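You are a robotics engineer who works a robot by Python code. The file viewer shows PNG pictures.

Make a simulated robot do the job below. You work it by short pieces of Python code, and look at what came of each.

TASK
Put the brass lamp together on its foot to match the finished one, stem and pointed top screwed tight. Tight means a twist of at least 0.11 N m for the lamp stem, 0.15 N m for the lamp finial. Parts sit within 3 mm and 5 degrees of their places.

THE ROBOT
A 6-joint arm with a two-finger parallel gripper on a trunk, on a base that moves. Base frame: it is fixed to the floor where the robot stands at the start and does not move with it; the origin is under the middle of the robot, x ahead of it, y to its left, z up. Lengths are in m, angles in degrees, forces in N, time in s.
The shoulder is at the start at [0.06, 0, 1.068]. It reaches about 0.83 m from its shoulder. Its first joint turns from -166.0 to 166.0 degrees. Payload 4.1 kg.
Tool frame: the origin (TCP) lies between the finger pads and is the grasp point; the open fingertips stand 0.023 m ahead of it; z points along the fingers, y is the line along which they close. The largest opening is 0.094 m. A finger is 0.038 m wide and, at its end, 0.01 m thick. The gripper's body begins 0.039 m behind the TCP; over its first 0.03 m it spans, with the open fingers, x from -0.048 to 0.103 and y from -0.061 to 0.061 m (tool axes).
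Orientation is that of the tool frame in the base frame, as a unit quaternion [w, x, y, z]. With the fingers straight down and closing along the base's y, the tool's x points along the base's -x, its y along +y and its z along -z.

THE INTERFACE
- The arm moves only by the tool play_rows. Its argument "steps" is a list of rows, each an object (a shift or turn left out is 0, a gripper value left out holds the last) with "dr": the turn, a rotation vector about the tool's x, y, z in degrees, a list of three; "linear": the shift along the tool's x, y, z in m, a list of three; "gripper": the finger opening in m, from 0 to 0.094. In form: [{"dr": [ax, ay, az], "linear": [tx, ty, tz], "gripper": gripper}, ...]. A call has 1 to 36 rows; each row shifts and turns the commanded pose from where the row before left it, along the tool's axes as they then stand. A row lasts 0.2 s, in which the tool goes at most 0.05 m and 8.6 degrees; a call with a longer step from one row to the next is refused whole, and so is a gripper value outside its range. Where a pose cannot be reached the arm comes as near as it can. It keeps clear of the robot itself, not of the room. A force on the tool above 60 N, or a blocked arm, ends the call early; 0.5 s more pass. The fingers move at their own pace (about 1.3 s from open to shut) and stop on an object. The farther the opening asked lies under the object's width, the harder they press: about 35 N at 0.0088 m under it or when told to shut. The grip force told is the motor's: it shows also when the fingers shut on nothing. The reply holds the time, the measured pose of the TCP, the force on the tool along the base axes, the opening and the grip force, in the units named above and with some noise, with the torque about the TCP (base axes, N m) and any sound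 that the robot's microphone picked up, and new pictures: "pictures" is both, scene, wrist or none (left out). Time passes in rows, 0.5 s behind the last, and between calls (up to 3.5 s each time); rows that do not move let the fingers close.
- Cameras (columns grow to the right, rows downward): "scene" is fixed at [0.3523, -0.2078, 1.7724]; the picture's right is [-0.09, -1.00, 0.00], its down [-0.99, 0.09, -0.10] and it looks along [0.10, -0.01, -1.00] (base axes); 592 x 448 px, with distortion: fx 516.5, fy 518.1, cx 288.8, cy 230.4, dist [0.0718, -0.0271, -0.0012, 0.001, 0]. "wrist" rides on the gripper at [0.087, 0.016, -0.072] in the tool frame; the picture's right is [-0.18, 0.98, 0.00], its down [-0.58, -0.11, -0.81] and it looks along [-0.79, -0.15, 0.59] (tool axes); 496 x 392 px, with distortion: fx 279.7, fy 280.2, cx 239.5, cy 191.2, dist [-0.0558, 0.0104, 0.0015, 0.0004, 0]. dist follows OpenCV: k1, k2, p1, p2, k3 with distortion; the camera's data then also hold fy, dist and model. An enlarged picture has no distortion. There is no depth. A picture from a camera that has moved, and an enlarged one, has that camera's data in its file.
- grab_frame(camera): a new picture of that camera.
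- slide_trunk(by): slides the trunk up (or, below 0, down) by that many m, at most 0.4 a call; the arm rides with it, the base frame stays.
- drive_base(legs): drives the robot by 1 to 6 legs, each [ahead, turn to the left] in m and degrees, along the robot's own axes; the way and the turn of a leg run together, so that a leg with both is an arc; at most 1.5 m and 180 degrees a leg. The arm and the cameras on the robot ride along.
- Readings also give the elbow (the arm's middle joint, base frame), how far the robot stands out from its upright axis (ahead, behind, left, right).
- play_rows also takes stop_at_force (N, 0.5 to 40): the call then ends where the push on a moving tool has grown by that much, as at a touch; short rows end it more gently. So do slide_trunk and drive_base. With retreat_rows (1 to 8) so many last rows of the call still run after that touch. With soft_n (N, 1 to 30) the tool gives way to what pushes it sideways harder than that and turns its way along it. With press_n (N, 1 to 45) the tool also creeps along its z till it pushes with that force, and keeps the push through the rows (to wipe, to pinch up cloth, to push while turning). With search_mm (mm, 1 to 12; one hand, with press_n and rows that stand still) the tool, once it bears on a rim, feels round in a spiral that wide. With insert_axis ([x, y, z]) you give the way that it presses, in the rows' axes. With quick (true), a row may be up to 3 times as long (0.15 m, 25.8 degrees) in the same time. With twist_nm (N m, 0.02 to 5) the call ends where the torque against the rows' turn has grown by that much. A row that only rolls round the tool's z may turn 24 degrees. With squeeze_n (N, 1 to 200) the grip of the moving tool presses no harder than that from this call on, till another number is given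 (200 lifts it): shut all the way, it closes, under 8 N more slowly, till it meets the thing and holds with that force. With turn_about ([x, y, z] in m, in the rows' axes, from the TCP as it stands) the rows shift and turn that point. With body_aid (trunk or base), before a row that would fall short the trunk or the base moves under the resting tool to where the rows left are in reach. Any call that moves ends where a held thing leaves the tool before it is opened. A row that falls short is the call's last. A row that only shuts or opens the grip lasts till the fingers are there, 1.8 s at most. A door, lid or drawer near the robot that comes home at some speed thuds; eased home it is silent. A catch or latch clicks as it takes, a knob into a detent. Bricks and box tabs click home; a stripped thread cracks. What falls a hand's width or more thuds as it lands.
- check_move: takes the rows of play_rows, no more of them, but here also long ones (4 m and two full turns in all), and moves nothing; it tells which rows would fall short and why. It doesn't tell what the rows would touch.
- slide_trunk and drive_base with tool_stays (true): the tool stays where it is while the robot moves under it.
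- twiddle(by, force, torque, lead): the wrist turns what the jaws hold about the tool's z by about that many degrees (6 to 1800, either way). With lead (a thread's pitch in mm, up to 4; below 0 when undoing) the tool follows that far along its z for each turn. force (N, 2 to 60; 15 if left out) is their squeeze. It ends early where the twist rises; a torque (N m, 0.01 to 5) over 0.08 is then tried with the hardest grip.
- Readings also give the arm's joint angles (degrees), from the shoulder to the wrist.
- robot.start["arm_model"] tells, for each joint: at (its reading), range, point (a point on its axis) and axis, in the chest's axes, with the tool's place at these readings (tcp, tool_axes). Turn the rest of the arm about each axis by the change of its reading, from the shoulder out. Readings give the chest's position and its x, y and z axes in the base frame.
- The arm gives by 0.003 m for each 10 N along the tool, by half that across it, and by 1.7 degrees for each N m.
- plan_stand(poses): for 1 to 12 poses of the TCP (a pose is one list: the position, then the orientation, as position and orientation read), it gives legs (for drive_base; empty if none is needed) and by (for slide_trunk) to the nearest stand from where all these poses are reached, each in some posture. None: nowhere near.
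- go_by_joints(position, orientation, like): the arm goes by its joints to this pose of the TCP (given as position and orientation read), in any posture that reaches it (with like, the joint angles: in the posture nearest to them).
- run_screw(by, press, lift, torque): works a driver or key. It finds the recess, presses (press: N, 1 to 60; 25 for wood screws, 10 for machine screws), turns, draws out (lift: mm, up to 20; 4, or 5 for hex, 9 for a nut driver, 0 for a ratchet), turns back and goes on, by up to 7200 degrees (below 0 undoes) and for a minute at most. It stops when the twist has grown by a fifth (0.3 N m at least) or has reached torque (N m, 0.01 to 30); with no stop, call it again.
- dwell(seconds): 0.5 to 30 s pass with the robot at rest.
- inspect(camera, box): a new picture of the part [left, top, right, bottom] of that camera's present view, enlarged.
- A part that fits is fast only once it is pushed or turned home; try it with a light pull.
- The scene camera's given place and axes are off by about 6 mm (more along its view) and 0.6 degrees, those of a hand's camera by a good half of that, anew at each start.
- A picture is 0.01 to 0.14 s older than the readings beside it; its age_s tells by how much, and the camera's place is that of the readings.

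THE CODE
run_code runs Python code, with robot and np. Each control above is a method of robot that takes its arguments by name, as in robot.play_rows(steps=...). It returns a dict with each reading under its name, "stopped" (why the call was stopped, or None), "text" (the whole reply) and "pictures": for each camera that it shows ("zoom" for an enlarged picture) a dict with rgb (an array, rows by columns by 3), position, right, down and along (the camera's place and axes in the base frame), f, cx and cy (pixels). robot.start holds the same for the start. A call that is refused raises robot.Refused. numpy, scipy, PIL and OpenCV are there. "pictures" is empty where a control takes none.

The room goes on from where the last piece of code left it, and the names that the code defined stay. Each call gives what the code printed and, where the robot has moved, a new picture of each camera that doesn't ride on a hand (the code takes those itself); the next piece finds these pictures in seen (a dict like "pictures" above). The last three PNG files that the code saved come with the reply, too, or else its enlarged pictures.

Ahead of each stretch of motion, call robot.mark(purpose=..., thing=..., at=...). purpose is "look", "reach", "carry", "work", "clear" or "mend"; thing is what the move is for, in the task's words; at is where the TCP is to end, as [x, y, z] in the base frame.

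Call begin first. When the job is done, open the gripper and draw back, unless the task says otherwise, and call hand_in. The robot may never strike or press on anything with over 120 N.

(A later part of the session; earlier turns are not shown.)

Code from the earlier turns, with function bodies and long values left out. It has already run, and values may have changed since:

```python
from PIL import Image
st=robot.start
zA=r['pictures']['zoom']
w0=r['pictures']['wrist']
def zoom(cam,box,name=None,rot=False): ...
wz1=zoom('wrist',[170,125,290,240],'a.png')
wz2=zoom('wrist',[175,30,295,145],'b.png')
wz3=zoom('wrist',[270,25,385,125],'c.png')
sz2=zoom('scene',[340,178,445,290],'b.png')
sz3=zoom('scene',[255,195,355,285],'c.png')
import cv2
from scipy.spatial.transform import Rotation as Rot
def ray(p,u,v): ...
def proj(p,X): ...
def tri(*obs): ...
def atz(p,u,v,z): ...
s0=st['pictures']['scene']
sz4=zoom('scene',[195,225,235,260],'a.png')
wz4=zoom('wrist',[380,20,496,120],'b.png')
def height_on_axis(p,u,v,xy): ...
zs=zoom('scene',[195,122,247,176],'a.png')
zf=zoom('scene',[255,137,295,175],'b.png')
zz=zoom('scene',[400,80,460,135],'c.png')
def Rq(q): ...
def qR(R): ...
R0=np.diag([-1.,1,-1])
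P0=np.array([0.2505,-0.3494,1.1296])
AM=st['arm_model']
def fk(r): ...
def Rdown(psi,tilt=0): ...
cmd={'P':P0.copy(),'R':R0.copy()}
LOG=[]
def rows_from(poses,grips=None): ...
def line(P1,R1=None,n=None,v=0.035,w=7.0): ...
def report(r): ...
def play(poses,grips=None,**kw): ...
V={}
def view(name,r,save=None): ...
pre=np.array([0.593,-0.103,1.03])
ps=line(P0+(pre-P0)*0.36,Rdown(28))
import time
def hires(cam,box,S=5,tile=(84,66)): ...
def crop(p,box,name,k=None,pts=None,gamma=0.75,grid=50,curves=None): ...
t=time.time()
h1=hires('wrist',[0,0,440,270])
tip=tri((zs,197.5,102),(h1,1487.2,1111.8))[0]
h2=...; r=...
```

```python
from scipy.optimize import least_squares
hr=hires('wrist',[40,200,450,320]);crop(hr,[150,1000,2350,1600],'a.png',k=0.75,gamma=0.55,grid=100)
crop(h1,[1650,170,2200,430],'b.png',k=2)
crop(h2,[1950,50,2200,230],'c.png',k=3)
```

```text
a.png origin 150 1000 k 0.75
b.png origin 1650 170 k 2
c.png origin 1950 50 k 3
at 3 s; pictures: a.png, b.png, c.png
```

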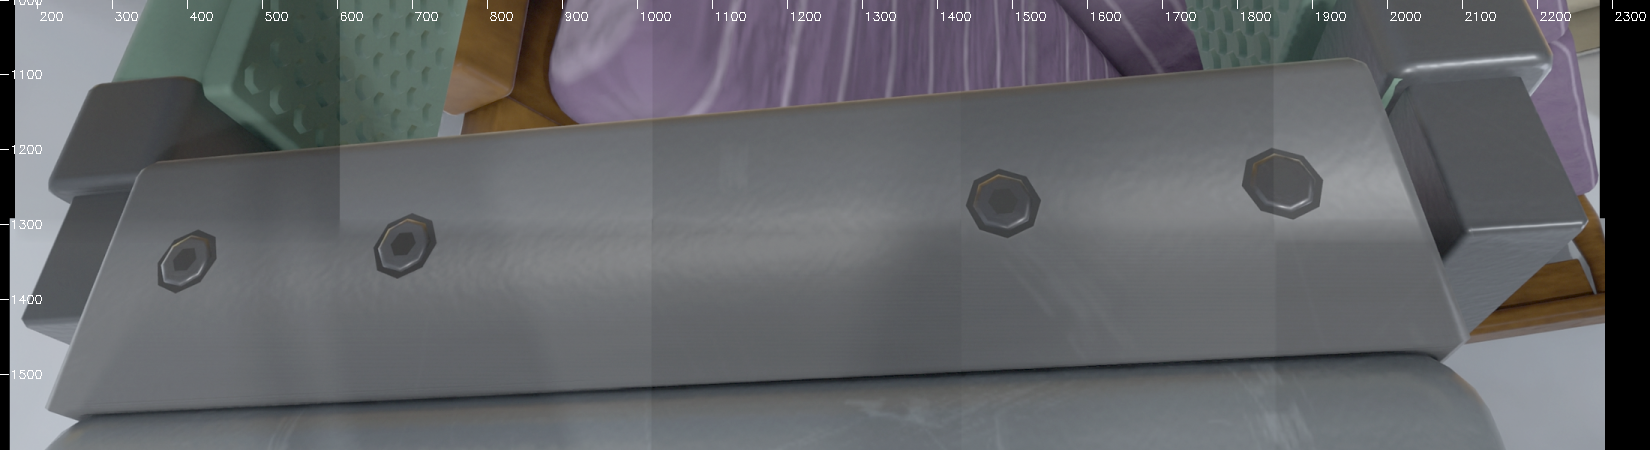

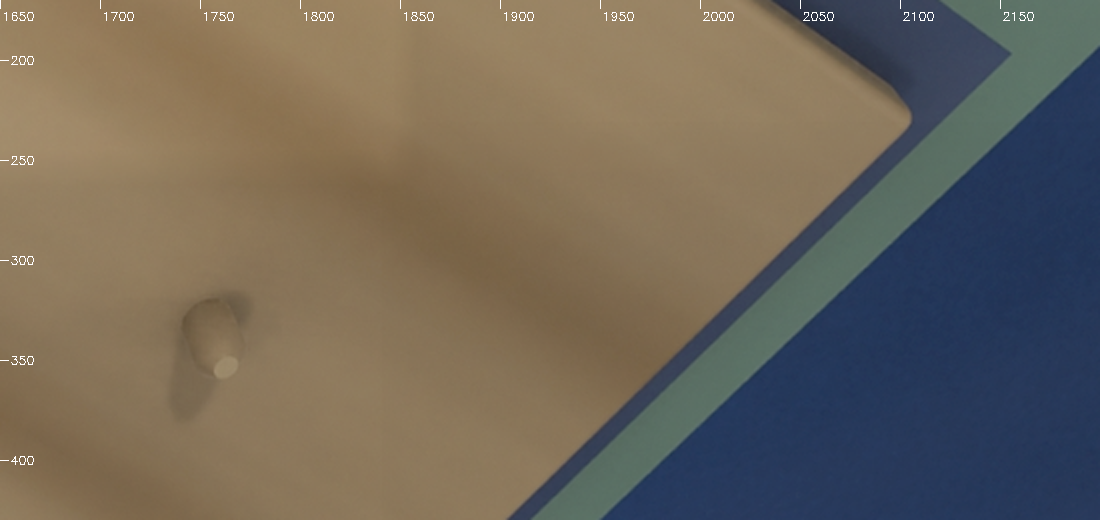

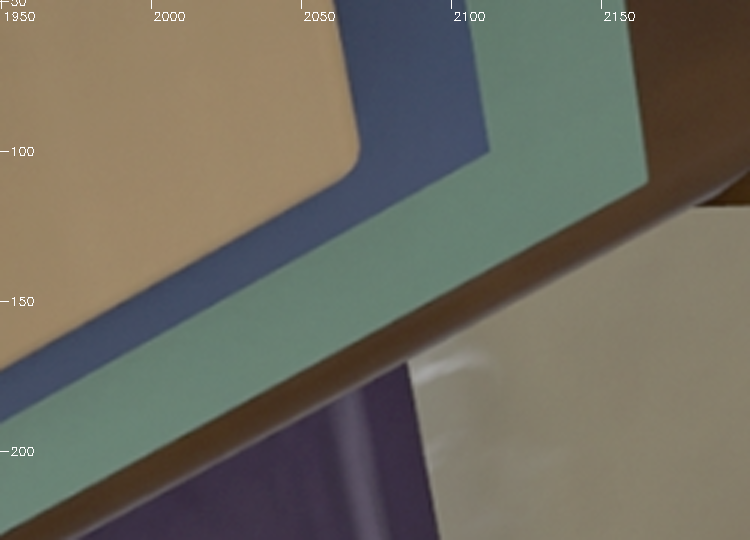

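```python
def nrm(p,u,v):
    if 'dist' in p:
        K=np.array([[p['f'],0,p['cx']],[0,p.get('fy',p['f']),p['cy']],[0,0,1]])
        return cv2.undistortPoints(np.array([[[u,v]]],float),K,np.array(p['dist']))[0,0]
    return np.array([(u-p['cx'])/p['f'],(v-p['cy'])/p['f']])
def camR(p): return Rot.from_matrix(np.stack([p['right'],p['down'],p['along']],1)).as_matrix()
Cn=np.array([0.087,0.0164,-0.0723])
Rn=Rot.from_matrix([fk(V[k]['r'])[1].T@camR(V[k]['pic']) for k in V]).mean().as_matrix()
def toolpose(k):
    v=V[k];r=v['r'];pf,Rf=fk(r);pf=pf+[0,0,1.068]
    R=Rot.from_matrix([Rf,Rq(r['orientation']),camR(v['pic'])@Rn.T]).mean(weights=[3,1,1]).as_matrix()
    P=(2*pf+np.array(r['position'])+v['pic']['position']-R@Cn)/4
    return P,R
OBS=[]
def ob(view,p,name,u,v,s=1.0): OBS.append((view,name,nrm(p,u,v),s/p['f']))
for a in [(sz3,'stud',301.5,208.5),(sz3,'foottop',299.5,212),(sz2,'vase',342,366.5),(sz2,'dish',262,152),(sz2,'pin1',295.5,317),(sz2,'lab1',421,96.5),(sz2,'lab2',423.5,47.5),(sz2,'lab3',172.5,27),(sz4,'pin2',283,219.5,2),(zs,'rod',197.5,102,1.5),(zs,'stemtop',272.5,243,1.5),(zf,'finial',283.5,144.5,2),(zA,'knop',237,126),(zA,'bFL',23,21,2),(zz,'mtip',362,130,1.5)]: ob('s',*a)
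for a in [(wz3,'stud',251,292),(wz3,'foottop',244.5,270),(wz2,'vase',162,149.5),(wz2,'dish',251,279),(wz2,'pin1',201,143.5),(wz2,'lab1',122,313),(wz2,'lab2',127,344.5),(wz4,'pin2',236,204.5),(wz1,'bFR',148,184,1.5)]: ob('v0',*a)
for a in [('stud',1188.5,219.5),('foottop',1189,187.5),('dish',539,57.5),('lab2',207,107),('lab3',693.5,316),('finial',1171.2,776.2),('knop',1263.2,851.8),('rod',1487.2,1111.8),('stemtop',1450,838,1.5),('bFL',1390.5,929.5,1.5),('bFR',181,528,2),('pin2',1762.7,353.3),('matNL',2155.5,196.5),('matFL',1306.5,1019)]: ob('v1',h1,*a)
for a in [('finial',754.5,276),('knop',829,540),('rod',1087,912.5),('stemtop',1109,568,1.5),('bFL',948.5,735,1.5),('pin2',1708.5,53),('matNL',2112.7,100.2),('matFL',796.5,831)]: ob('v2',h2,*a)
SYM=[(nrm(hr,150+187/.75,1000+261.5/.75),nrm(hr,150+1282.5/.75,1000+183.5/.75),None,2/1400),
     (nrm(hr,150+405/.75,1000+246/.75),nrm(hr,150+1003.5/.75,1000+203.5/.75),None,2/1400),
     (nrm(h2,632,631),nrm(h2,1710,468),0.0476,5/1400)]
VERT=[('rod','stemtop'),('stud','foottop')];LEV=[('lab1','lab2'),('lab2','lab3'),('bFL','bFR'),('matNL','matFL'),('lab1','bFL')]
def BA(verbose=True):
    views=sorted({o[0] for o in OBS}-{'s'});names=[n for n in sorted({o[1] for o in OBS}) if sum(o[1]==n for o in OBS)>1]
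    TP={k:toolpose(k) for k in views};Rs0=camR(s0)
    rv=lambda x:Rot.from_rotvec(x).as_matrix()
    def cams(x):
        C={'s':(s0['position']+x[:3],rv(x[3:6])@Rs0)};c=Cn+x[6:9];Rc=rv(x[9:12])@Rn;T={}
        for i,k in enumerate(views):
            d=x[12+6*i:18+6*i];P=TP[k][0]+d[:3];R=rv(d[3:])@TP[k][1];C[k]=(P+R@c,R@Rc);T[k]=(P,R)
        return C,c,Rc,T
    n0=12+6*len(views);C=cams(np.zeros(n0))[0];X0=[]
    for n in names:
        A=np.zeros((3,3));b=np.zeros(3)
        for o in OBS:
            if o[1]==n:
                d=C[o[0]][1]@np.r_[o[2],1];d/=np.linalg.norm(d);M=np.eye(3)-np.outer(d,d);A+=M;b+=M@C[o[0]][0]
        X0.append(np.linalg.solve(A,b))
    x0=np.r_[np.zeros(n0),np.ravel(X0),[0.02,0.04,-0.04,0.02,0.02,-0.04,0.015,0.047,0.023]]
    pri=np.r_[[.004,.004,.007],np.radians([.4]*3),[.0022]*3,np.radians([.25]*3),np.tile(np.r_[[.0004]*3,np.radians([.06]*3)],len(views))]
    def res(x):
        C,c,Rc,T=cams(x);X=dict(zip(names,x[n0:n0+3*len(names)].reshape(-1,3)));out=[x[:n0]/pri]
        for k,n,uv,s in OBS:
            if n in X:
                q=C[k][1].T@(X[n]-C[k][0]);out.append((q[:2]/q[2]-uv)/s)
        for (a,b,y,s),Q in zip(SYM,x[-9:].reshape(3,3)):
            for uv,sg in((a,-1),(b,1)):
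                q=Rc.T@(Q*[1,sg,1]-c);out.append((q[:2]/q[2]-uv)/s)
            if y: out.append([(Q[1]-y)/.0005,(Q[2]-0.023)/.001])
        for a,b in VERT: out.append((X[a]-X[b])[:2]/.0002)
        for a,b in LEV: out.append([(X[a]-X[b])[2]/.0005])
        return np.concatenate(out)
    s=least_squares(res,x0,x_scale=1e-3,loss='soft_l1',f_scale=2)
    cov=np.linalg.pinv(s.jac.T@s.jac);sd=np.sqrt(np.diag(cov));x=s.x
    C,c,Rc,T=cams(x);X=dict(zip(names,x[n0:n0+3*len(names)].reshape(-1,3)))
    if verbose:
        print('cost',s.cost,len(s.fun)-len(x));print('scene',x[:3],np.degrees(x[3:6]));print('mount',x[6:9],sd[6:9],np.degrees(x[9:12]),np.degrees(sd[9:12]))
        for i,k in enumerate(views): print(k,T[k][0],x[12+6*i:15+6*i],np.degrees(x[15+6*i:18+6*i]))
        for i,n in enumerate(names): print(n,X[n],sd[n0+3*i:n0+3*i+3])
        print(x[-9:].reshape(3,3))
        for k,n,uv,sg in OBS:
            if n in X:
                q=C[k][1].T@(X[n]-C[k][0]);e=(q[:2]/q[2]-uv)/sg
                if np.abs(e).max()>2: print('  res',k,n,e)
    return dict(C=C,c=c,Rc=Rc,T=T,X=X)
B=BA()
```

```text
cost 9.100109614265765 53
scene [ 0.0018  0.0022 -0.0025] [-0.0259 -0.0605  0.3689]
mount [ 0.0063  0.0026 -0.0029] [0.0014 0.0005 0.0014] [ 0.1252 -0.0554 -0.1638] [0.0897 0.1081 0.1767]
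v0 [ 0.2505 -0.3491  1.1301] [-0.0001  0.     -0.0001] [0.0022 0.0256 0.0138]
v1 [ 0.3741 -0.261   1.0936] [0.0001 0.0002 0.0002] [ 0.0084 -0.0296  0.0069]
v2 [ 0.4964 -0.1725  1.0585] [-0.     -0.0002 -0.0001] [-0.0033 -0.005  -0.013 ]
bFL [ 0.7326 -0.0544  0.7871] [0.0018 0.002  0.0023]
bFR [ 0.6549 -0.5181  0.7871] [0.0024 0.0022 0.0024]
dish [ 0.4639 -0.3941  0.8032] [0.0016 0.0013 0.0024]
finial [ 0.5925 -0.1987  0.8619] [0.0013 0.0014 0.0021]
foottop [ 0.4326 -0.2432  0.8322] [0.0011 0.001  0.0021]
knop [ 0.6775 -0.1356  0.8072] [0.0016 0.0017 0.0023]
lab1 [ 0.486  -0.4752  0.7872] [0.0018 0.0015 0.0023]
lab2 [ 0.5093 -0.4792  0.7873] [0.0018 0.0016 0.0023]
lab3 [ 0.529  -0.3607  0.7874] [0.0016 0.0014 0.0023]
matFL [ 0.8235 -0.0592  0.7783] [0.0027 0.0021 0.0024]
matNL [0.3791 0.0143 0.7783] [0.0008 0.0013 0.0023]
pin1 [ 0.386 -0.403  0.799] [0.0015 0.0012 0.0025]
pin2 [ 0.4408 -0.072   0.8001] [0.0008 0.0011 0.0021]
rod [ 0.5985 -0.0985  0.9624] [0.0012 0.0014 0.0018]
stemtop [ 0.5985 -0.0984  0.8559] [0.0012 0.0014 0.0021]
stud [ 0.4326 -0.2432  0.8473] [0.0011 0.001  0.0021]
vase [ 0.3611 -0.4122  0.8428] [0.0015 0.0011 0.0023]
[[ 0.0266  0.0388 -0.0469]
 [ 0.0267  0.0213 -0.0469]
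 [ 0.019   0.0473  0.0235]]
at 3 s; pictures: none, as the robot has not moved
```

```python
def toolproj(Q,p=None):
    p=h2 if p is None else p
    q=(np.atleast_2d(Q)-B['c'])@B['Rc'];return np.stack([p['cx']+p['f']*q[:,0]/q[:,2],p['cy']+p['f']*q[:,1]/q[:,2]],1)
print(toolproj([[-.019,-.0473,.023],[-.019,.0473,.023]]))
rod=B['X']['rod']
ps=line([rod[0],rod[1],0.998],Rdown(90),n=5)
r=play(ps,grips=[0.04]*len(ps))
w3=view('v3',r,'a.png')
h3=hires('wrist',[60,0,400,200]);V['v3']['hi']=h3
crop(h3,[300,0,1900,1000],'b.png',k=1)
```

```text
[[ 800.4908  893.239 ]
 [1671.7125  789.4159]]
stopped None | t 4.4 pos [0.5971, -0.0996, 0.9989] cmd [ 0.5985 -0.0985  0.998 ] fk [ 0.5978 -0.0986  0.9984] chest [-0.0001, 0.0004, 1.0693]
  rot err [-0.2431  0.081   0.    ] F [0.1, -0.4, -0.5] T [0.01, 0.03, -0.01] w 0.0401 g 0.1 q [10.3, 39.6, 0.0, 75.5, -0.3, 65.1, -100.2]
  >> joints allow a turn about the tool's z of: [270.0, -70.0]
cam in tool [ 0.0855  0.0172 -0.0754] [-0.7897 -0.1474  0.5955] [-0.1844  0.9828 -0.0013]
b.png origin 300 0 k 1
at 4 s; pictures: scene, a.png, b.png
```

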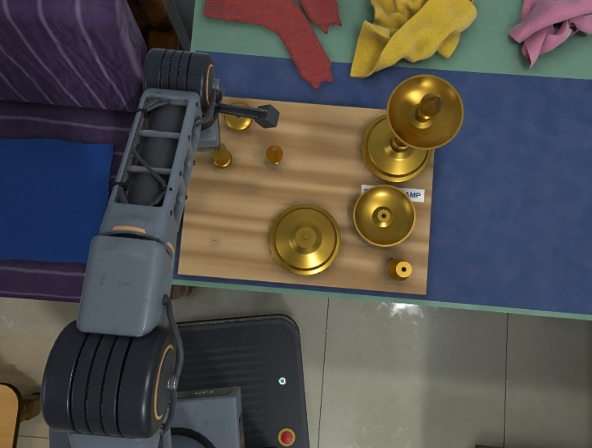

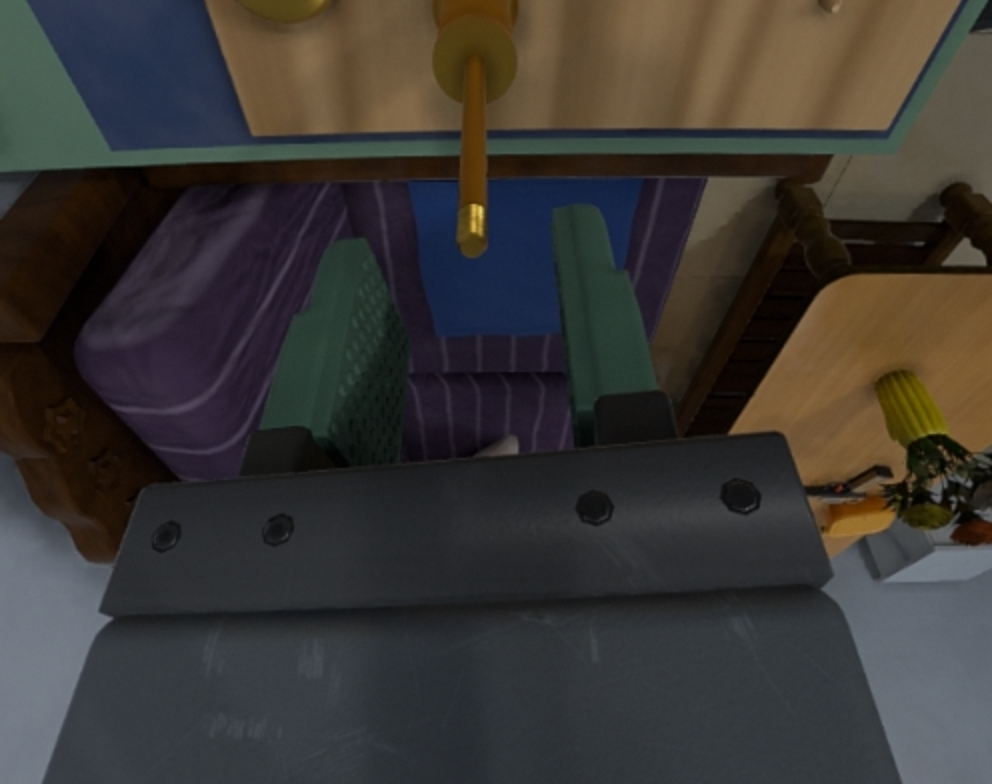

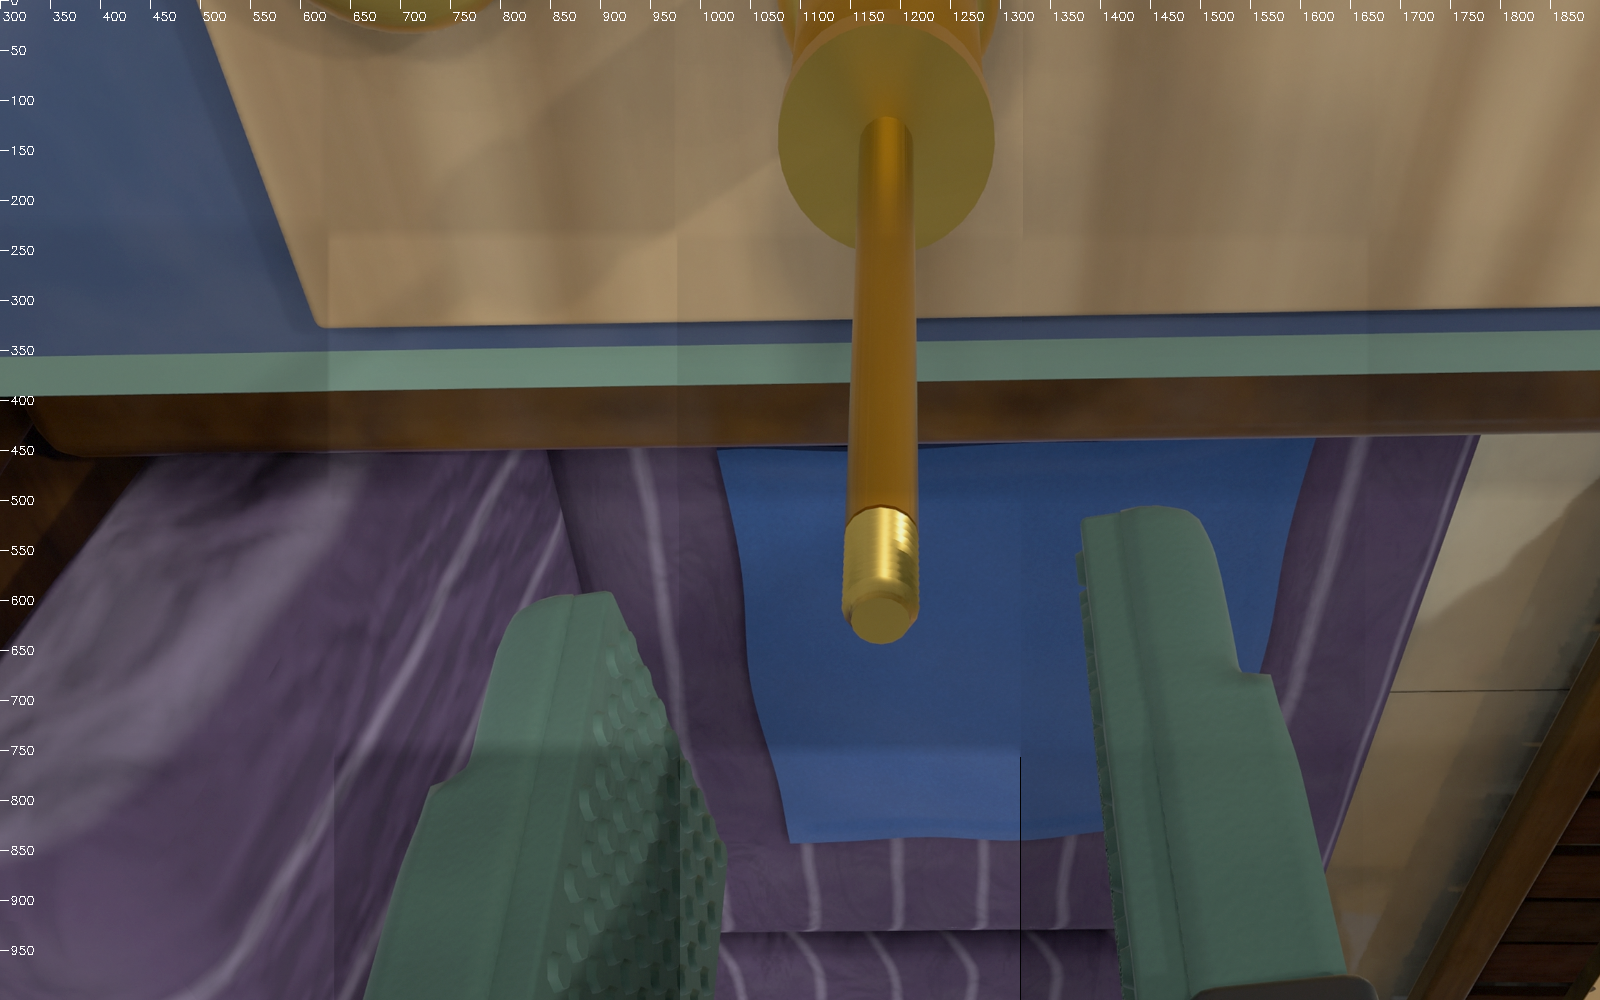

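```python
for a in [('rod',1180,618.5),('stemtop',1186,142,2),('bFL',619,328,2)]: ob('v3',h3,*a)
for a in [('matFL',54.3,74.8,.5),('matNL',443.5,69,.5)]: ob('v3',w3,*a)
B=BA()
P,R=B['T']['v3'];print('rod in tool',R.T@(B['X']['rod']-P),R.T@(B['X']['stemtop']-P))
crop(h1,[1450,1050,1520,1125],'a.png',k=10,grid=10)
crop(h2,[1050,835,1130,930],'b.png',k=9,grid=10)
def cal(k,p):
    q=dict(p);c,Rc=B['C'][k];q.update(position=c,right=Rc[:,0],down=Rc[:,1],along=Rc[:,2]);return q
```

```text
cost 12.488451960933865 63
scene [ 0.0018  0.0024 -0.0034] [-0.0804 -0.0244  0.2435]
mount [ 0.007   0.0029 -0.0029] [0.0012 0.0005 0.0014] [ 0.1805 -0.0468 -0.0467] [0.077  0.0779 0.1544]
v0 [ 0.2505 -0.3491  1.1301] [-0.     -0.     -0.0001] [-0.0018  0.0112  0.0124]
v1 [ 0.3741 -0.2611  1.0935] [0.0001 0.0002 0.0002] [ 0.0017 -0.027   0.0003]
v2 [ 0.4962 -0.1726  1.0584] [-0.0002 -0.0003 -0.0002] [-0.0192  0.0174 -0.0218]
v3 [ 0.5977 -0.0984  0.9992] [0.0001 0.0001 0.0001] [ 0.0166 -0.0052  0.0095]
bFL [ 0.731  -0.0564  0.7881] [0.0012 0.0015 0.0021]
bFR [ 0.653  -0.519   0.7881] [0.0019 0.002  0.0021]
dish [ 0.4627 -0.3948  0.8038] [0.0012 0.0012 0.0022]
finial [ 0.5916 -0.1999  0.8623] [0.0008 0.0011 0.0019]
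foottop [ 0.4319 -0.244   0.8326] [0.0008 0.0008 0.002 ]
knop [ 0.6765 -0.1372  0.8078] [0.0011 0.0013 0.0021]
lab1 [ 0.4845 -0.4758  0.7882] [0.0014 0.0014 0.0021]
lab2 [ 0.5078 -0.4799  0.7882] [0.0014 0.0015 0.0021]
lab3 [ 0.5277 -0.3615  0.7882] [0.0011 0.0013 0.0021]
matFL [ 0.8233 -0.0611  0.7782] [0.0018 0.0015 0.0021]
matNL [0.379  0.0133 0.7782] [0.0005 0.0007 0.002 ]
pin1 [ 0.3849 -0.4035  0.7997] [0.0013 0.0011 0.0024]
pin2 [ 0.4404 -0.073   0.8002] [0.0005 0.0007 0.002 ]
rod [ 0.5978 -0.0998  0.9625] [0.0006 0.001  0.0016]
stemtop [ 0.5978 -0.0997  0.8561] [0.0006 0.001  0.0019]
stud [ 0.4319 -0.244   0.8476] [0.0008 0.0008 0.0019]
vase [ 0.36   -0.4127  0.8433] [0.0013 0.0011 0.0022]
[[ 0.0273  0.0389 -0.0468]
 [ 0.0272  0.0213 -0.0468]
 [ 0.0198  0.0473  0.0234]]
rod in tool [ 0.0012 -0.0003  0.0368] [ 0.0008 -0.0006  0.1431]
a.png origin 1450 1050 k 10
b.png origin 1050 835 k 9
at 4 s; pictures: a.png, b.png
```

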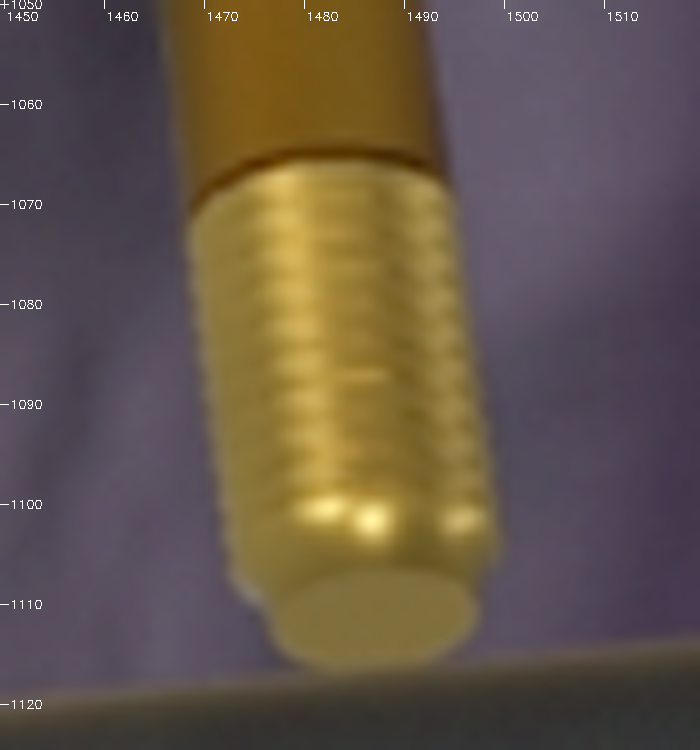

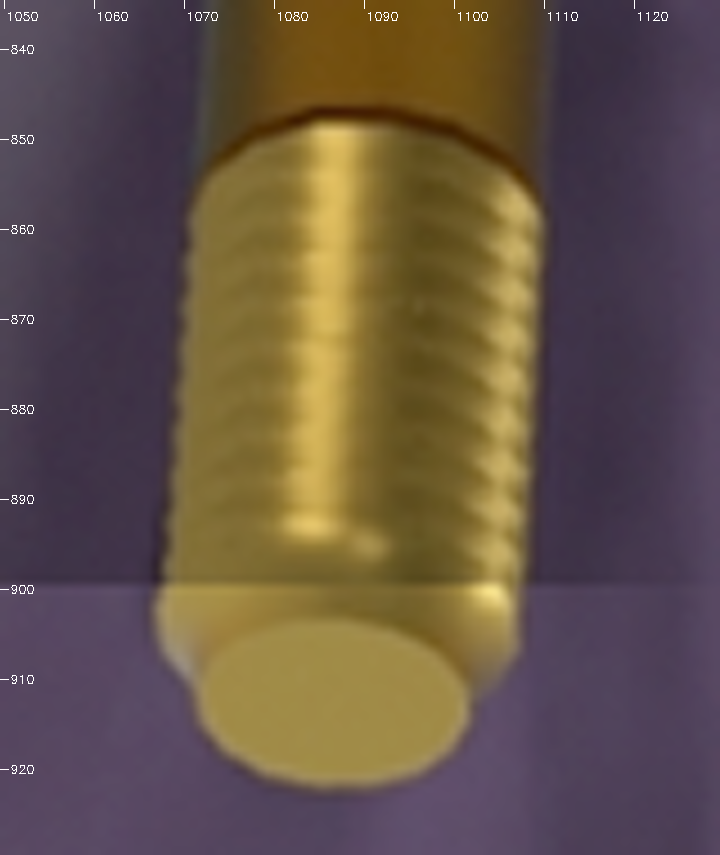

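```python
ps=line([0.5983,-0.0993,0.938],n=3)
r=play(ps+[ps[-1]],grips=[0.03,0.024,0.02,0.0])
w4=view('v4',r,'a.png')
```

```text
stopped None | t 6.0 pos [0.5971, -0.1009, 0.9369] cmd [ 0.5983 -0.0993  0.938 ] fk [ 0.5986 -0.1006  0.9375] chest [0.0002, 0.0004, 1.0693]
  rot err [-0.2431  0.2431  0.    ] F [-0.8, 0.0, -0.3] T [0.01, 0.02, 0.0] w 0.0079 g 35.1 q [10.5, 44.6, 0.0, 77.9, -0.3, 57.7, -100.3]
  >> joints allow a turn about the tool's z of: [270.0, -70.0]
cam in tool [ 0.0866  0.0153 -0.0729] [-0.7898 -0.1483  0.5951] [-0.1862  0.9825 -0.0022]
at 6 s; pictures: scene, a.png
```

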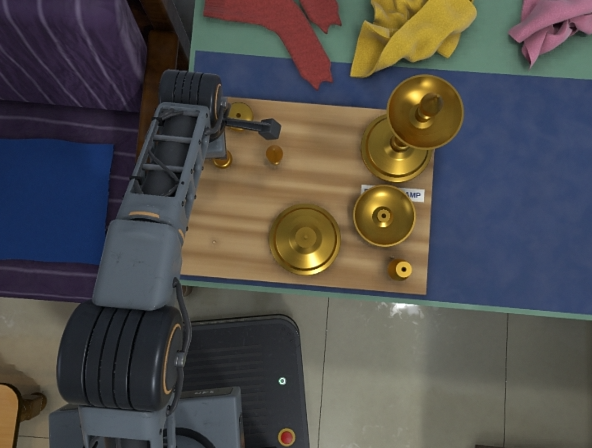

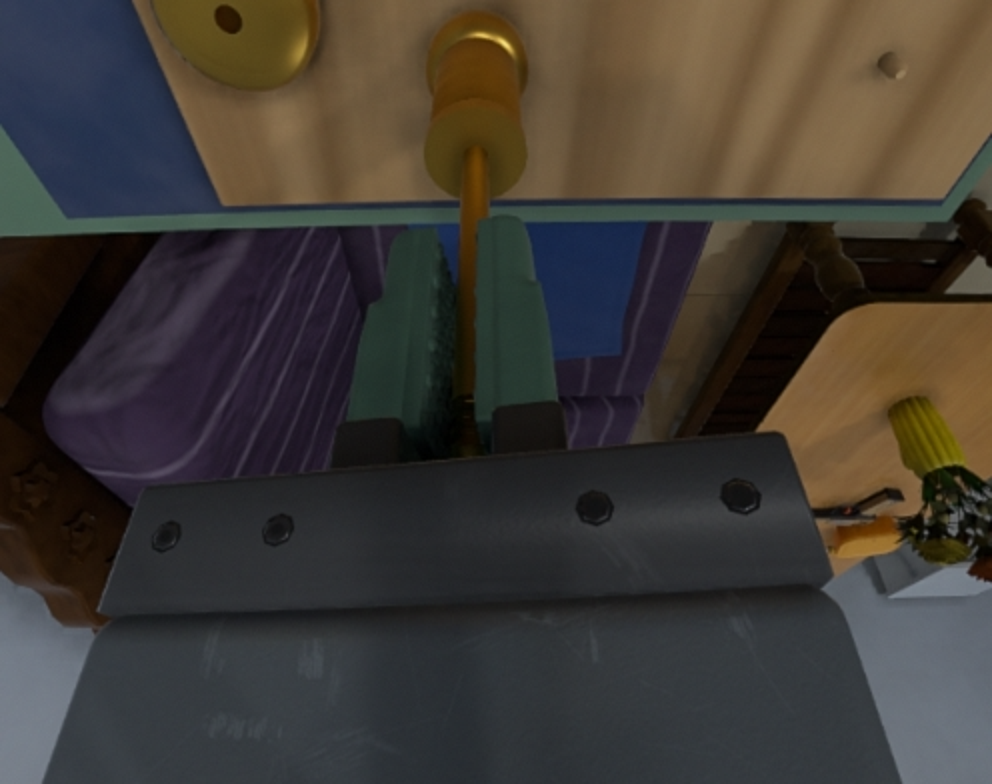

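```python
h4=hires('wrist',[20,0,490,130]);V['v4']['hi']=h4
crop(h4,[100,0,1400,600],'a.png',k=1)
crop(h4,[2100,50,2480,560],'b.png',k=2)
crop(h4,[1000,0,1400,520],'c.png',k=2)
```

```text
a.png origin 100 0 k 1
b.png origin 2100 50 k 2
c.png origin 1000 0 k 2
at 6 s; pictures: a.png, b.png, c.png
```

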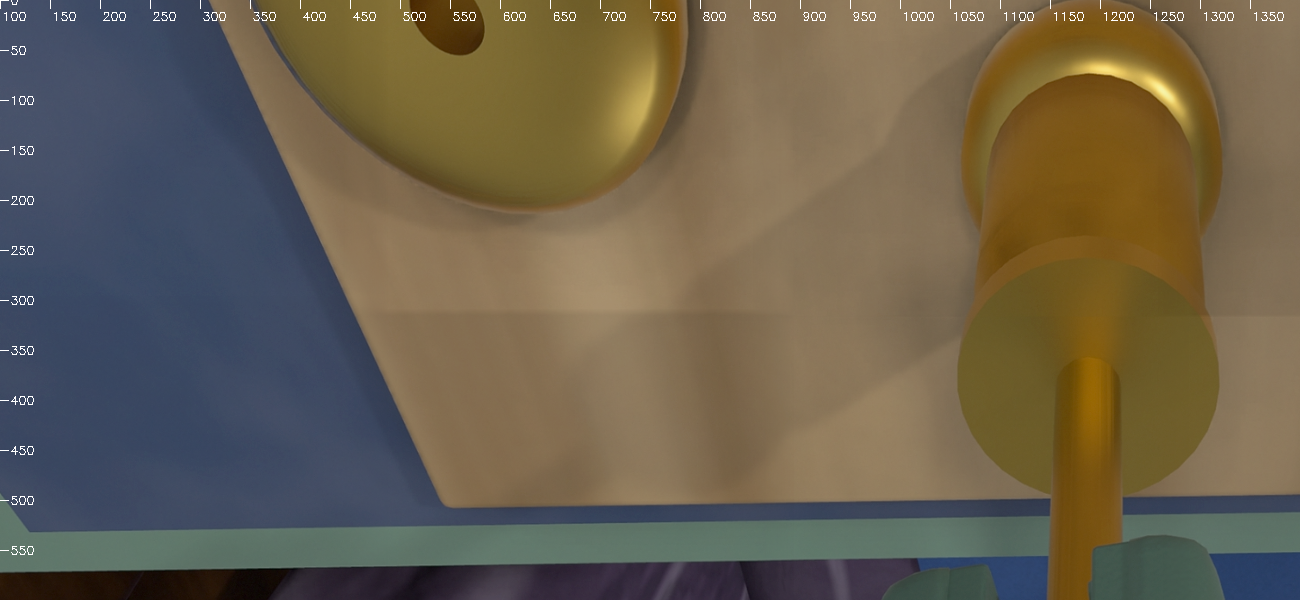

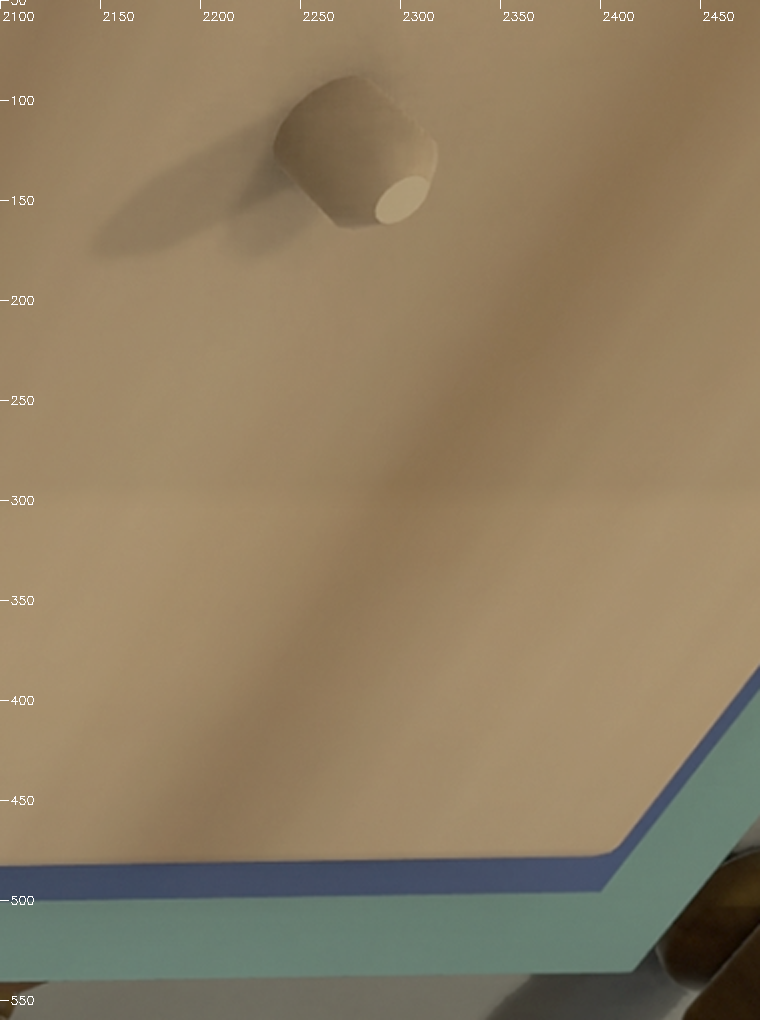

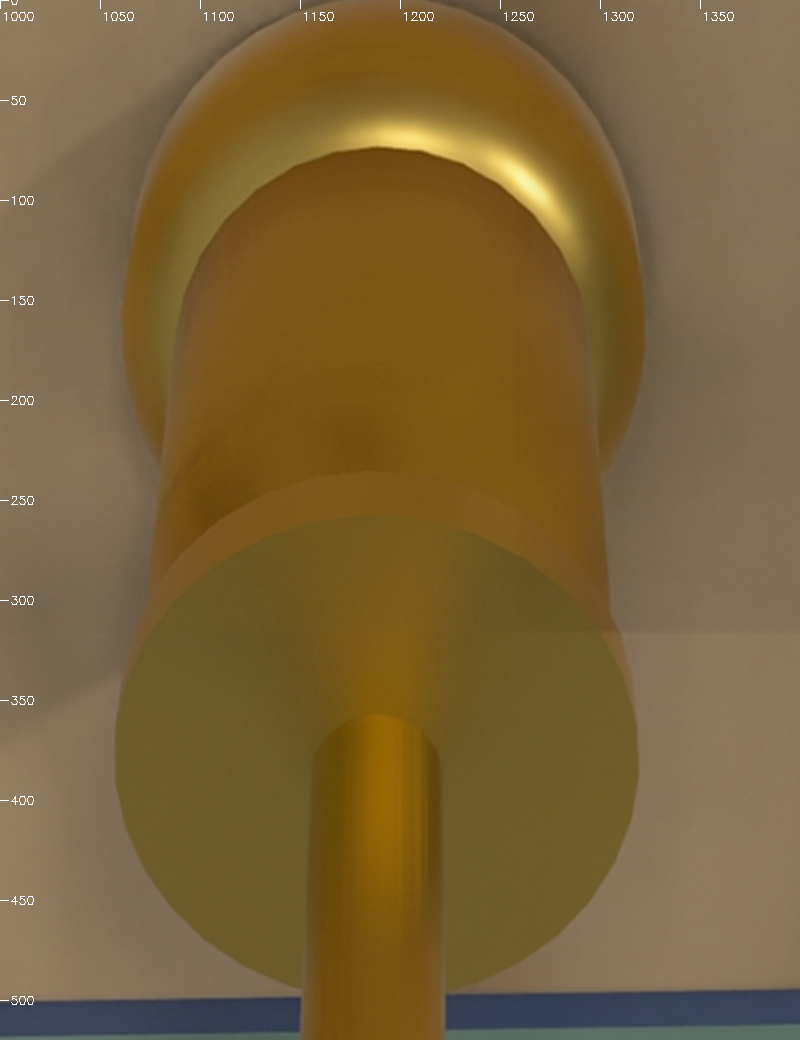

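```python
for a in [('stemtop',1188,386.5,2),('bFL',544,507,2),('matFL',131,532),('pin2',2301,149.5),('matNL',2400.3,495.5),('knop',547.5,15,2)]: ob('v4',h4,*a)
B=BA()
P,R=B['T']['v4'];stem_top_t=R.T@(B['X']['stemtop']-P);zb=B['X']['bFL'][2]
stem_bot_t=R.T@(np.r_[B['X']['stemtop'][:2],zb]-P);print(stem_top_t,stem_bot_t)
from scipy.interpolate import PchipInterpolator
def arc(P1,R1=None,up=0.03,down=0.0,ztop=None,v=0.03,w=7.5,ease=True):
    # straight rise by `up`, rounded travel at ztop, straight descent over the last `down`
    P,R=cmd['P'],cmd['R'];P1=np.array(P1,float);R1=R if R1 is None else R1
    A=P+[0,0,up];D=P1+[0,0,down];zt=max(A[2],D[2]) if ztop is None else ztop
    d=(D-A)*[1,1,0];L=np.linalg.norm(d);u=d/L
    Bc=np.r_[A[:2],zt];Cc=np.r_[D[:2],zt];ra=min(L/2,max(0.02,1.5*(zt-A[2])));rb=min(L/2,max(0.02,1.5*(zt-D[2])))
    t=np.linspace(0,1,40)[:,None];bz=lambda a,b,c:(1-t)**2*a+2*t*(1-t)*b+t**2*c
    pts=np.vstack([P+(A-P)*t,bz(A,Bc,Bc+u*ra),Bc+u*ra+(Cc-u*rb-Bc-u*ra)*t,bz(Cc-u*rb,Cc,D),D+(P1-D)*t])
    f=np.clip((pts-A)@u/L,0,1);rv=Rot.from_matrix(R.T@R1).as_rotvec()
    cost=np.r_[0,np.cumsum(np.maximum(np.linalg.norm(np.diff(pts,axis=0),axis=1)/v,np.abs(np.diff(f))*np.degrees(np.linalg.norm(rv))/w)+1e-9)]
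    n=int(np.ceil(cost[-1]+(1.2 if ease else 0)));wt=np.ones(n)
    if ease and n>3: wt[0]=wt[-1]=.4
    s=np.cumsum(wt)/wt.sum()*cost[-1]
    return [(np.array([np.interp(a,cost,pts[:,i]) for i in range(3)]),R@Rot.from_rotvec(rv*np.interp(a,cost,f)).as_matrix()) for a in s]
stud=B['X']['stud']
tgt=np.array([stud[0],stud[1],stud[2]+stem_bot_t[2]+0.010])
robot.mark(purpose='carry',thing='lamp stem',at=[float(stud[0]),float(stud[1]),float(tgt[2]-0.02)])
ps=arc(tgt,up=0.025,down=0.002,ztop=tgt[2]+0.012)
print(np.array([p for p,_ in ps]))
r=play(ps)
w5=view('v5',r,'a.png')
h5=hires('wrist',[130,0,350,120]);V['v5']['hi']=h5
crop(h5,[650,0,1750,600],'b.png',k=1)
```

```text
cost 17.199146186445336 75
scene [ 0.0028  0.0033 -0.0031] [-0.1412  0.043   0.2306]
mount [ 0.0071  0.0029 -0.0028] [0.0011 0.0005 0.0014] [ 0.186  -0.0007 -0.0271] [0.0728 0.0708 0.1488]
v0 [ 0.2505 -0.3491  1.1301] [-0.0001 -0.0001 -0.0001] [-0.0091  0.0135  0.006 ]
v1 [ 0.3741 -0.2611  1.0935] [0.0001 0.0002 0.0001] [ 0.0066 -0.0239  0.0023]
v2 [ 0.4962 -0.1725  1.0583] [-0.0002 -0.0003 -0.0003] [-0.0153  0.0369 -0.0166]
v3 [ 0.5978 -0.0985  0.9991] [ 0.0002  0.0001 -0.    ] [0.0193 0.0152 0.0163]
v4 [ 0.5983 -0.1003  0.9378] [-0.0001  0.0001  0.0003] [ 0.0043 -0.0375 -0.0088]
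bFL [ 0.7315 -0.0566  0.787 ] [0.0011 0.0014 0.002 ]
bFR [ 0.6534 -0.5197  0.787 ] [0.0018 0.0019 0.002 ]
dish [ 0.4626 -0.3952  0.8031] [0.0012 0.0011 0.0022]
finial [ 0.5917 -0.2001  0.8615] [0.0007 0.0011 0.0018]
foottop [ 0.4318 -0.2442  0.8319] [0.0007 0.0008 0.0019]
knop [ 0.6762 -0.1375  0.8073] [0.0009 0.0012 0.0019]
lab1 [ 0.4845 -0.4763  0.7872] [0.0013 0.0013 0.002 ]
lab2 [ 0.5078 -0.4805  0.7873] [0.0013 0.0014 0.002 ]
lab3 [ 0.5277 -0.3619  0.7873] [0.0011 0.0012 0.002 ]
matFL [ 0.8229 -0.0614  0.7777] [0.0015 0.0014 0.0019]
matNL [0.3788 0.0133 0.7777] [0.0004 0.0006 0.0018]
pin1 [ 0.3848 -0.4039  0.799 ] [0.0012 0.001  0.0023]
pin2 [ 0.4403 -0.0732  0.7997] [0.0004 0.0006 0.0017]
rod [ 0.5981 -0.0997  0.9618] [0.0005 0.0009 0.0016]
stemtop [ 0.5981 -0.0997  0.8553] [0.0005 0.001  0.0017]
stud [ 0.4318 -0.2442  0.8469] [0.0007 0.0008 0.0019]
vase [ 0.3599 -0.413   0.8426] [0.0012 0.001  0.0022]
[[ 0.0275  0.0387 -0.0468]
 [ 0.0274  0.0213 -0.0467]
 [ 0.02    0.0472  0.0234]]
  res v3 matFL [2.0835 0.9437]
[-0.0009 -0.      0.0825] [-0.0011 -0.0003  0.1507]
[[ 0.5983 -0.0993  0.9496]
 [ 0.5969 -0.1005  0.9783]
 [ 0.5855 -0.1105  1.0024]
 [ 0.566  -0.1274  1.0149]
 [ 0.5444 -0.1462  1.0193]
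 [ 0.5226 -0.1652  1.0197]
 [ 0.5008 -0.1841  1.0197]
 [ 0.479  -0.2031  1.0197]
 [ 0.4572 -0.2221  1.0197]
 [ 0.4356 -0.2409  1.0172]
 [ 0.4318 -0.2442  1.0077]]
stopped stopped in row 5: the held thing left the tool; the commanded pose is now the measured one | t 7.2 pos [0.5654, -0.1291, 1.0152] cmd [ 0.5654 -0.1291  1.0152] fk [ 0.5655 -0.1285  1.0159] chest [0.0, 0.0003, 1.0693]
  rot err [-0.1433 -0.0381  0.0116] F [0.4, 0.3, 0.3] T [0.02, 0.0, 0.03] w 0.0 g 27.4 q [14.2, 33.6, 0.0, 82.4, -0.2, 64.0, -104.1]
  >> joints allow a turn about the tool's z of: [270.0, -60.0]
  >> stopped in row 5: the held thing left the tool; the commanded pose is now the measured one
cam in tool [ 0.0851  0.0163 -0.0742] [-0.7922 -0.149   0.5918] [-0.1847  0.9827  0.0004]
b.png origin 650 0 k 1
at 7 s; pictures: scene, a.png, b.png
```

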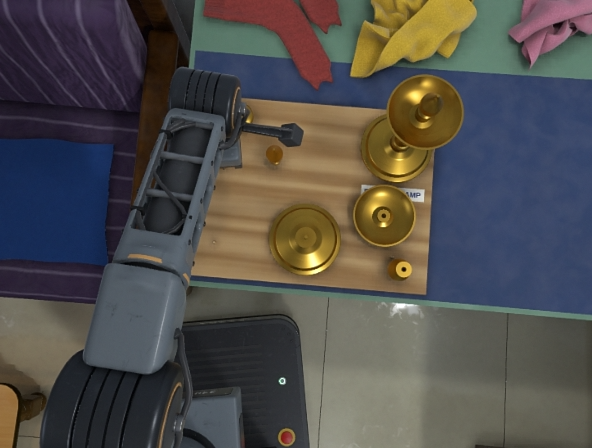

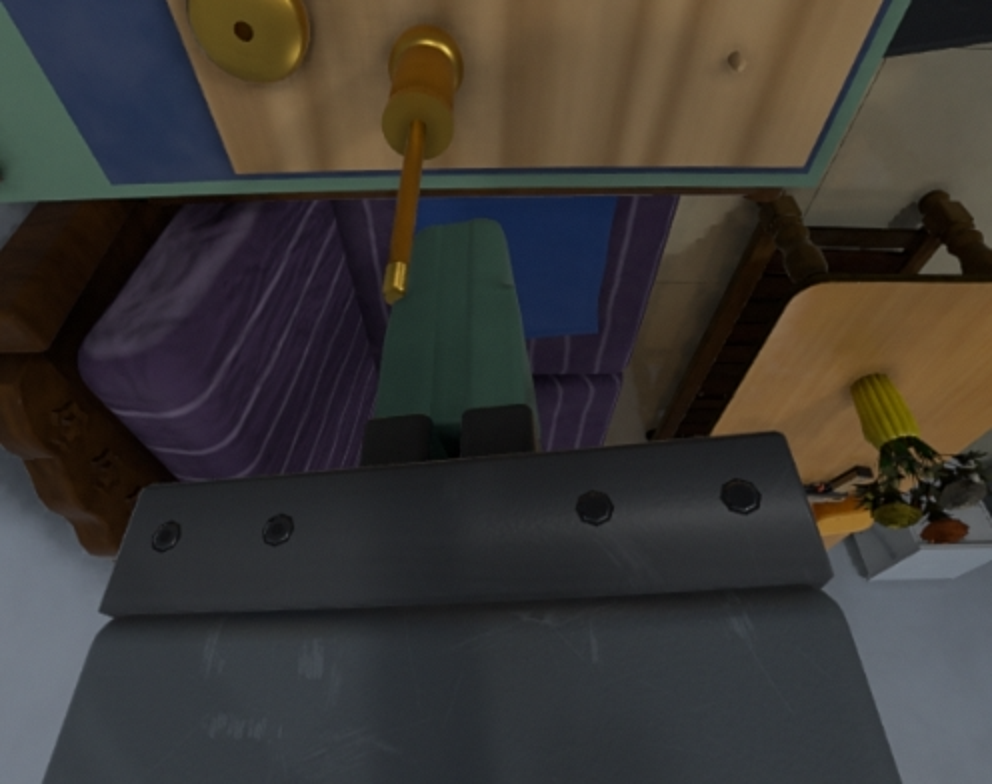

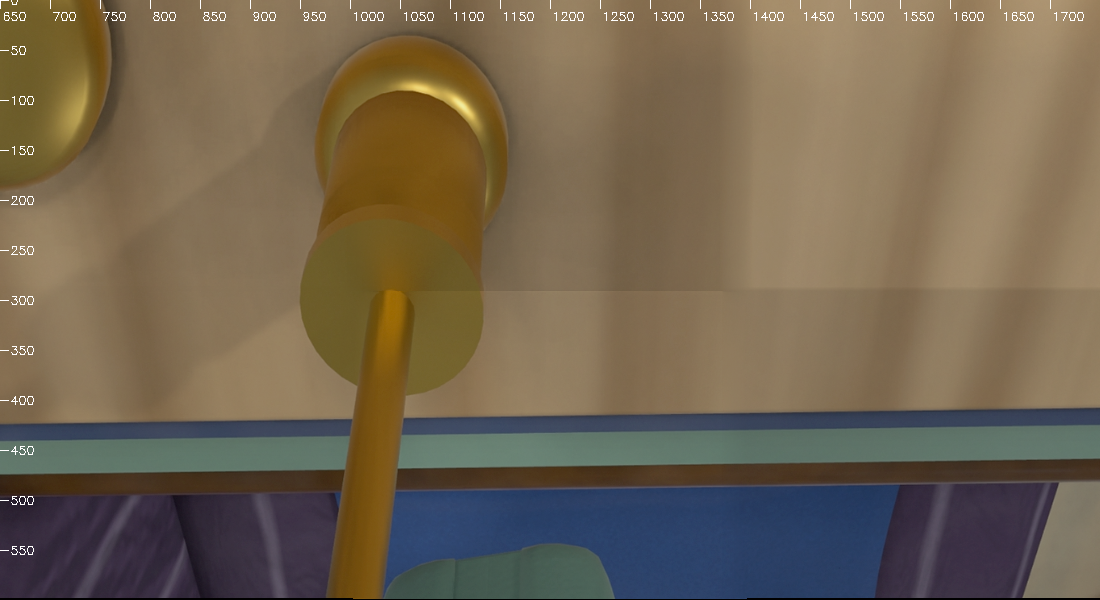

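```python
h5=hires('wrist',[40,0,430,240]);V['v5']['hi']=h5
def toolcam(p):
    q=dict(p);q.update(position=B['c'],right=B['Rc'][:,0],down=B['Rc'][:,1],along=B['Rc'][:,2]);return q
def onplane(p,u,v,ax,val):
    o,d=ray(p,u,v);return o+d*(val-o[ax])/d[ax]
tc=toolcam(h1)
print('pad upper corner',onplane(tc,462,1128,1,-0.0472),'pad upper edge',onplane(tc,520,1199,1,-0.0472),'tip',onplane(tc,632,631,1,-0.0472))
def circ(c,r,n=72):
    a=np.linspace(0,2*np.pi,n);return np.array(c)+r*np.stack([np.cos(a),np.sin(a),0*a],1)
rod=B['X']['rod'];c3=cal('v3',h3);c2=cal('v2',h2)
cs=[circ(rod-[0,0,d],rr) for d,rr in((0,.003),(.001,.004),(.013,.004),(.03,.004))]
crop(h3,[1110,380,1250,660],'a.png',k=3,curves=[proj(c3,c) for c in cs])
crop(h2,[1050,760,1130,930],'b.png',k=5,curves=[proj(c2,c) for c in cs])
crop(h5,[200,0,2150,1200],'c.png',k=1)
```

```text
pad upper corner [ 0.0192 -0.0472 -0.0273] pad upper edge [ 0.0113 -0.0472 -0.0289] tip [ 0.0201 -0.0472  0.0235]
a.png origin 1110 380 k 3
b.png origin 1050 760 k 5
c.png origin 200 0 k 1
at 7 s; pictures: a.png, b.png, c.png
```

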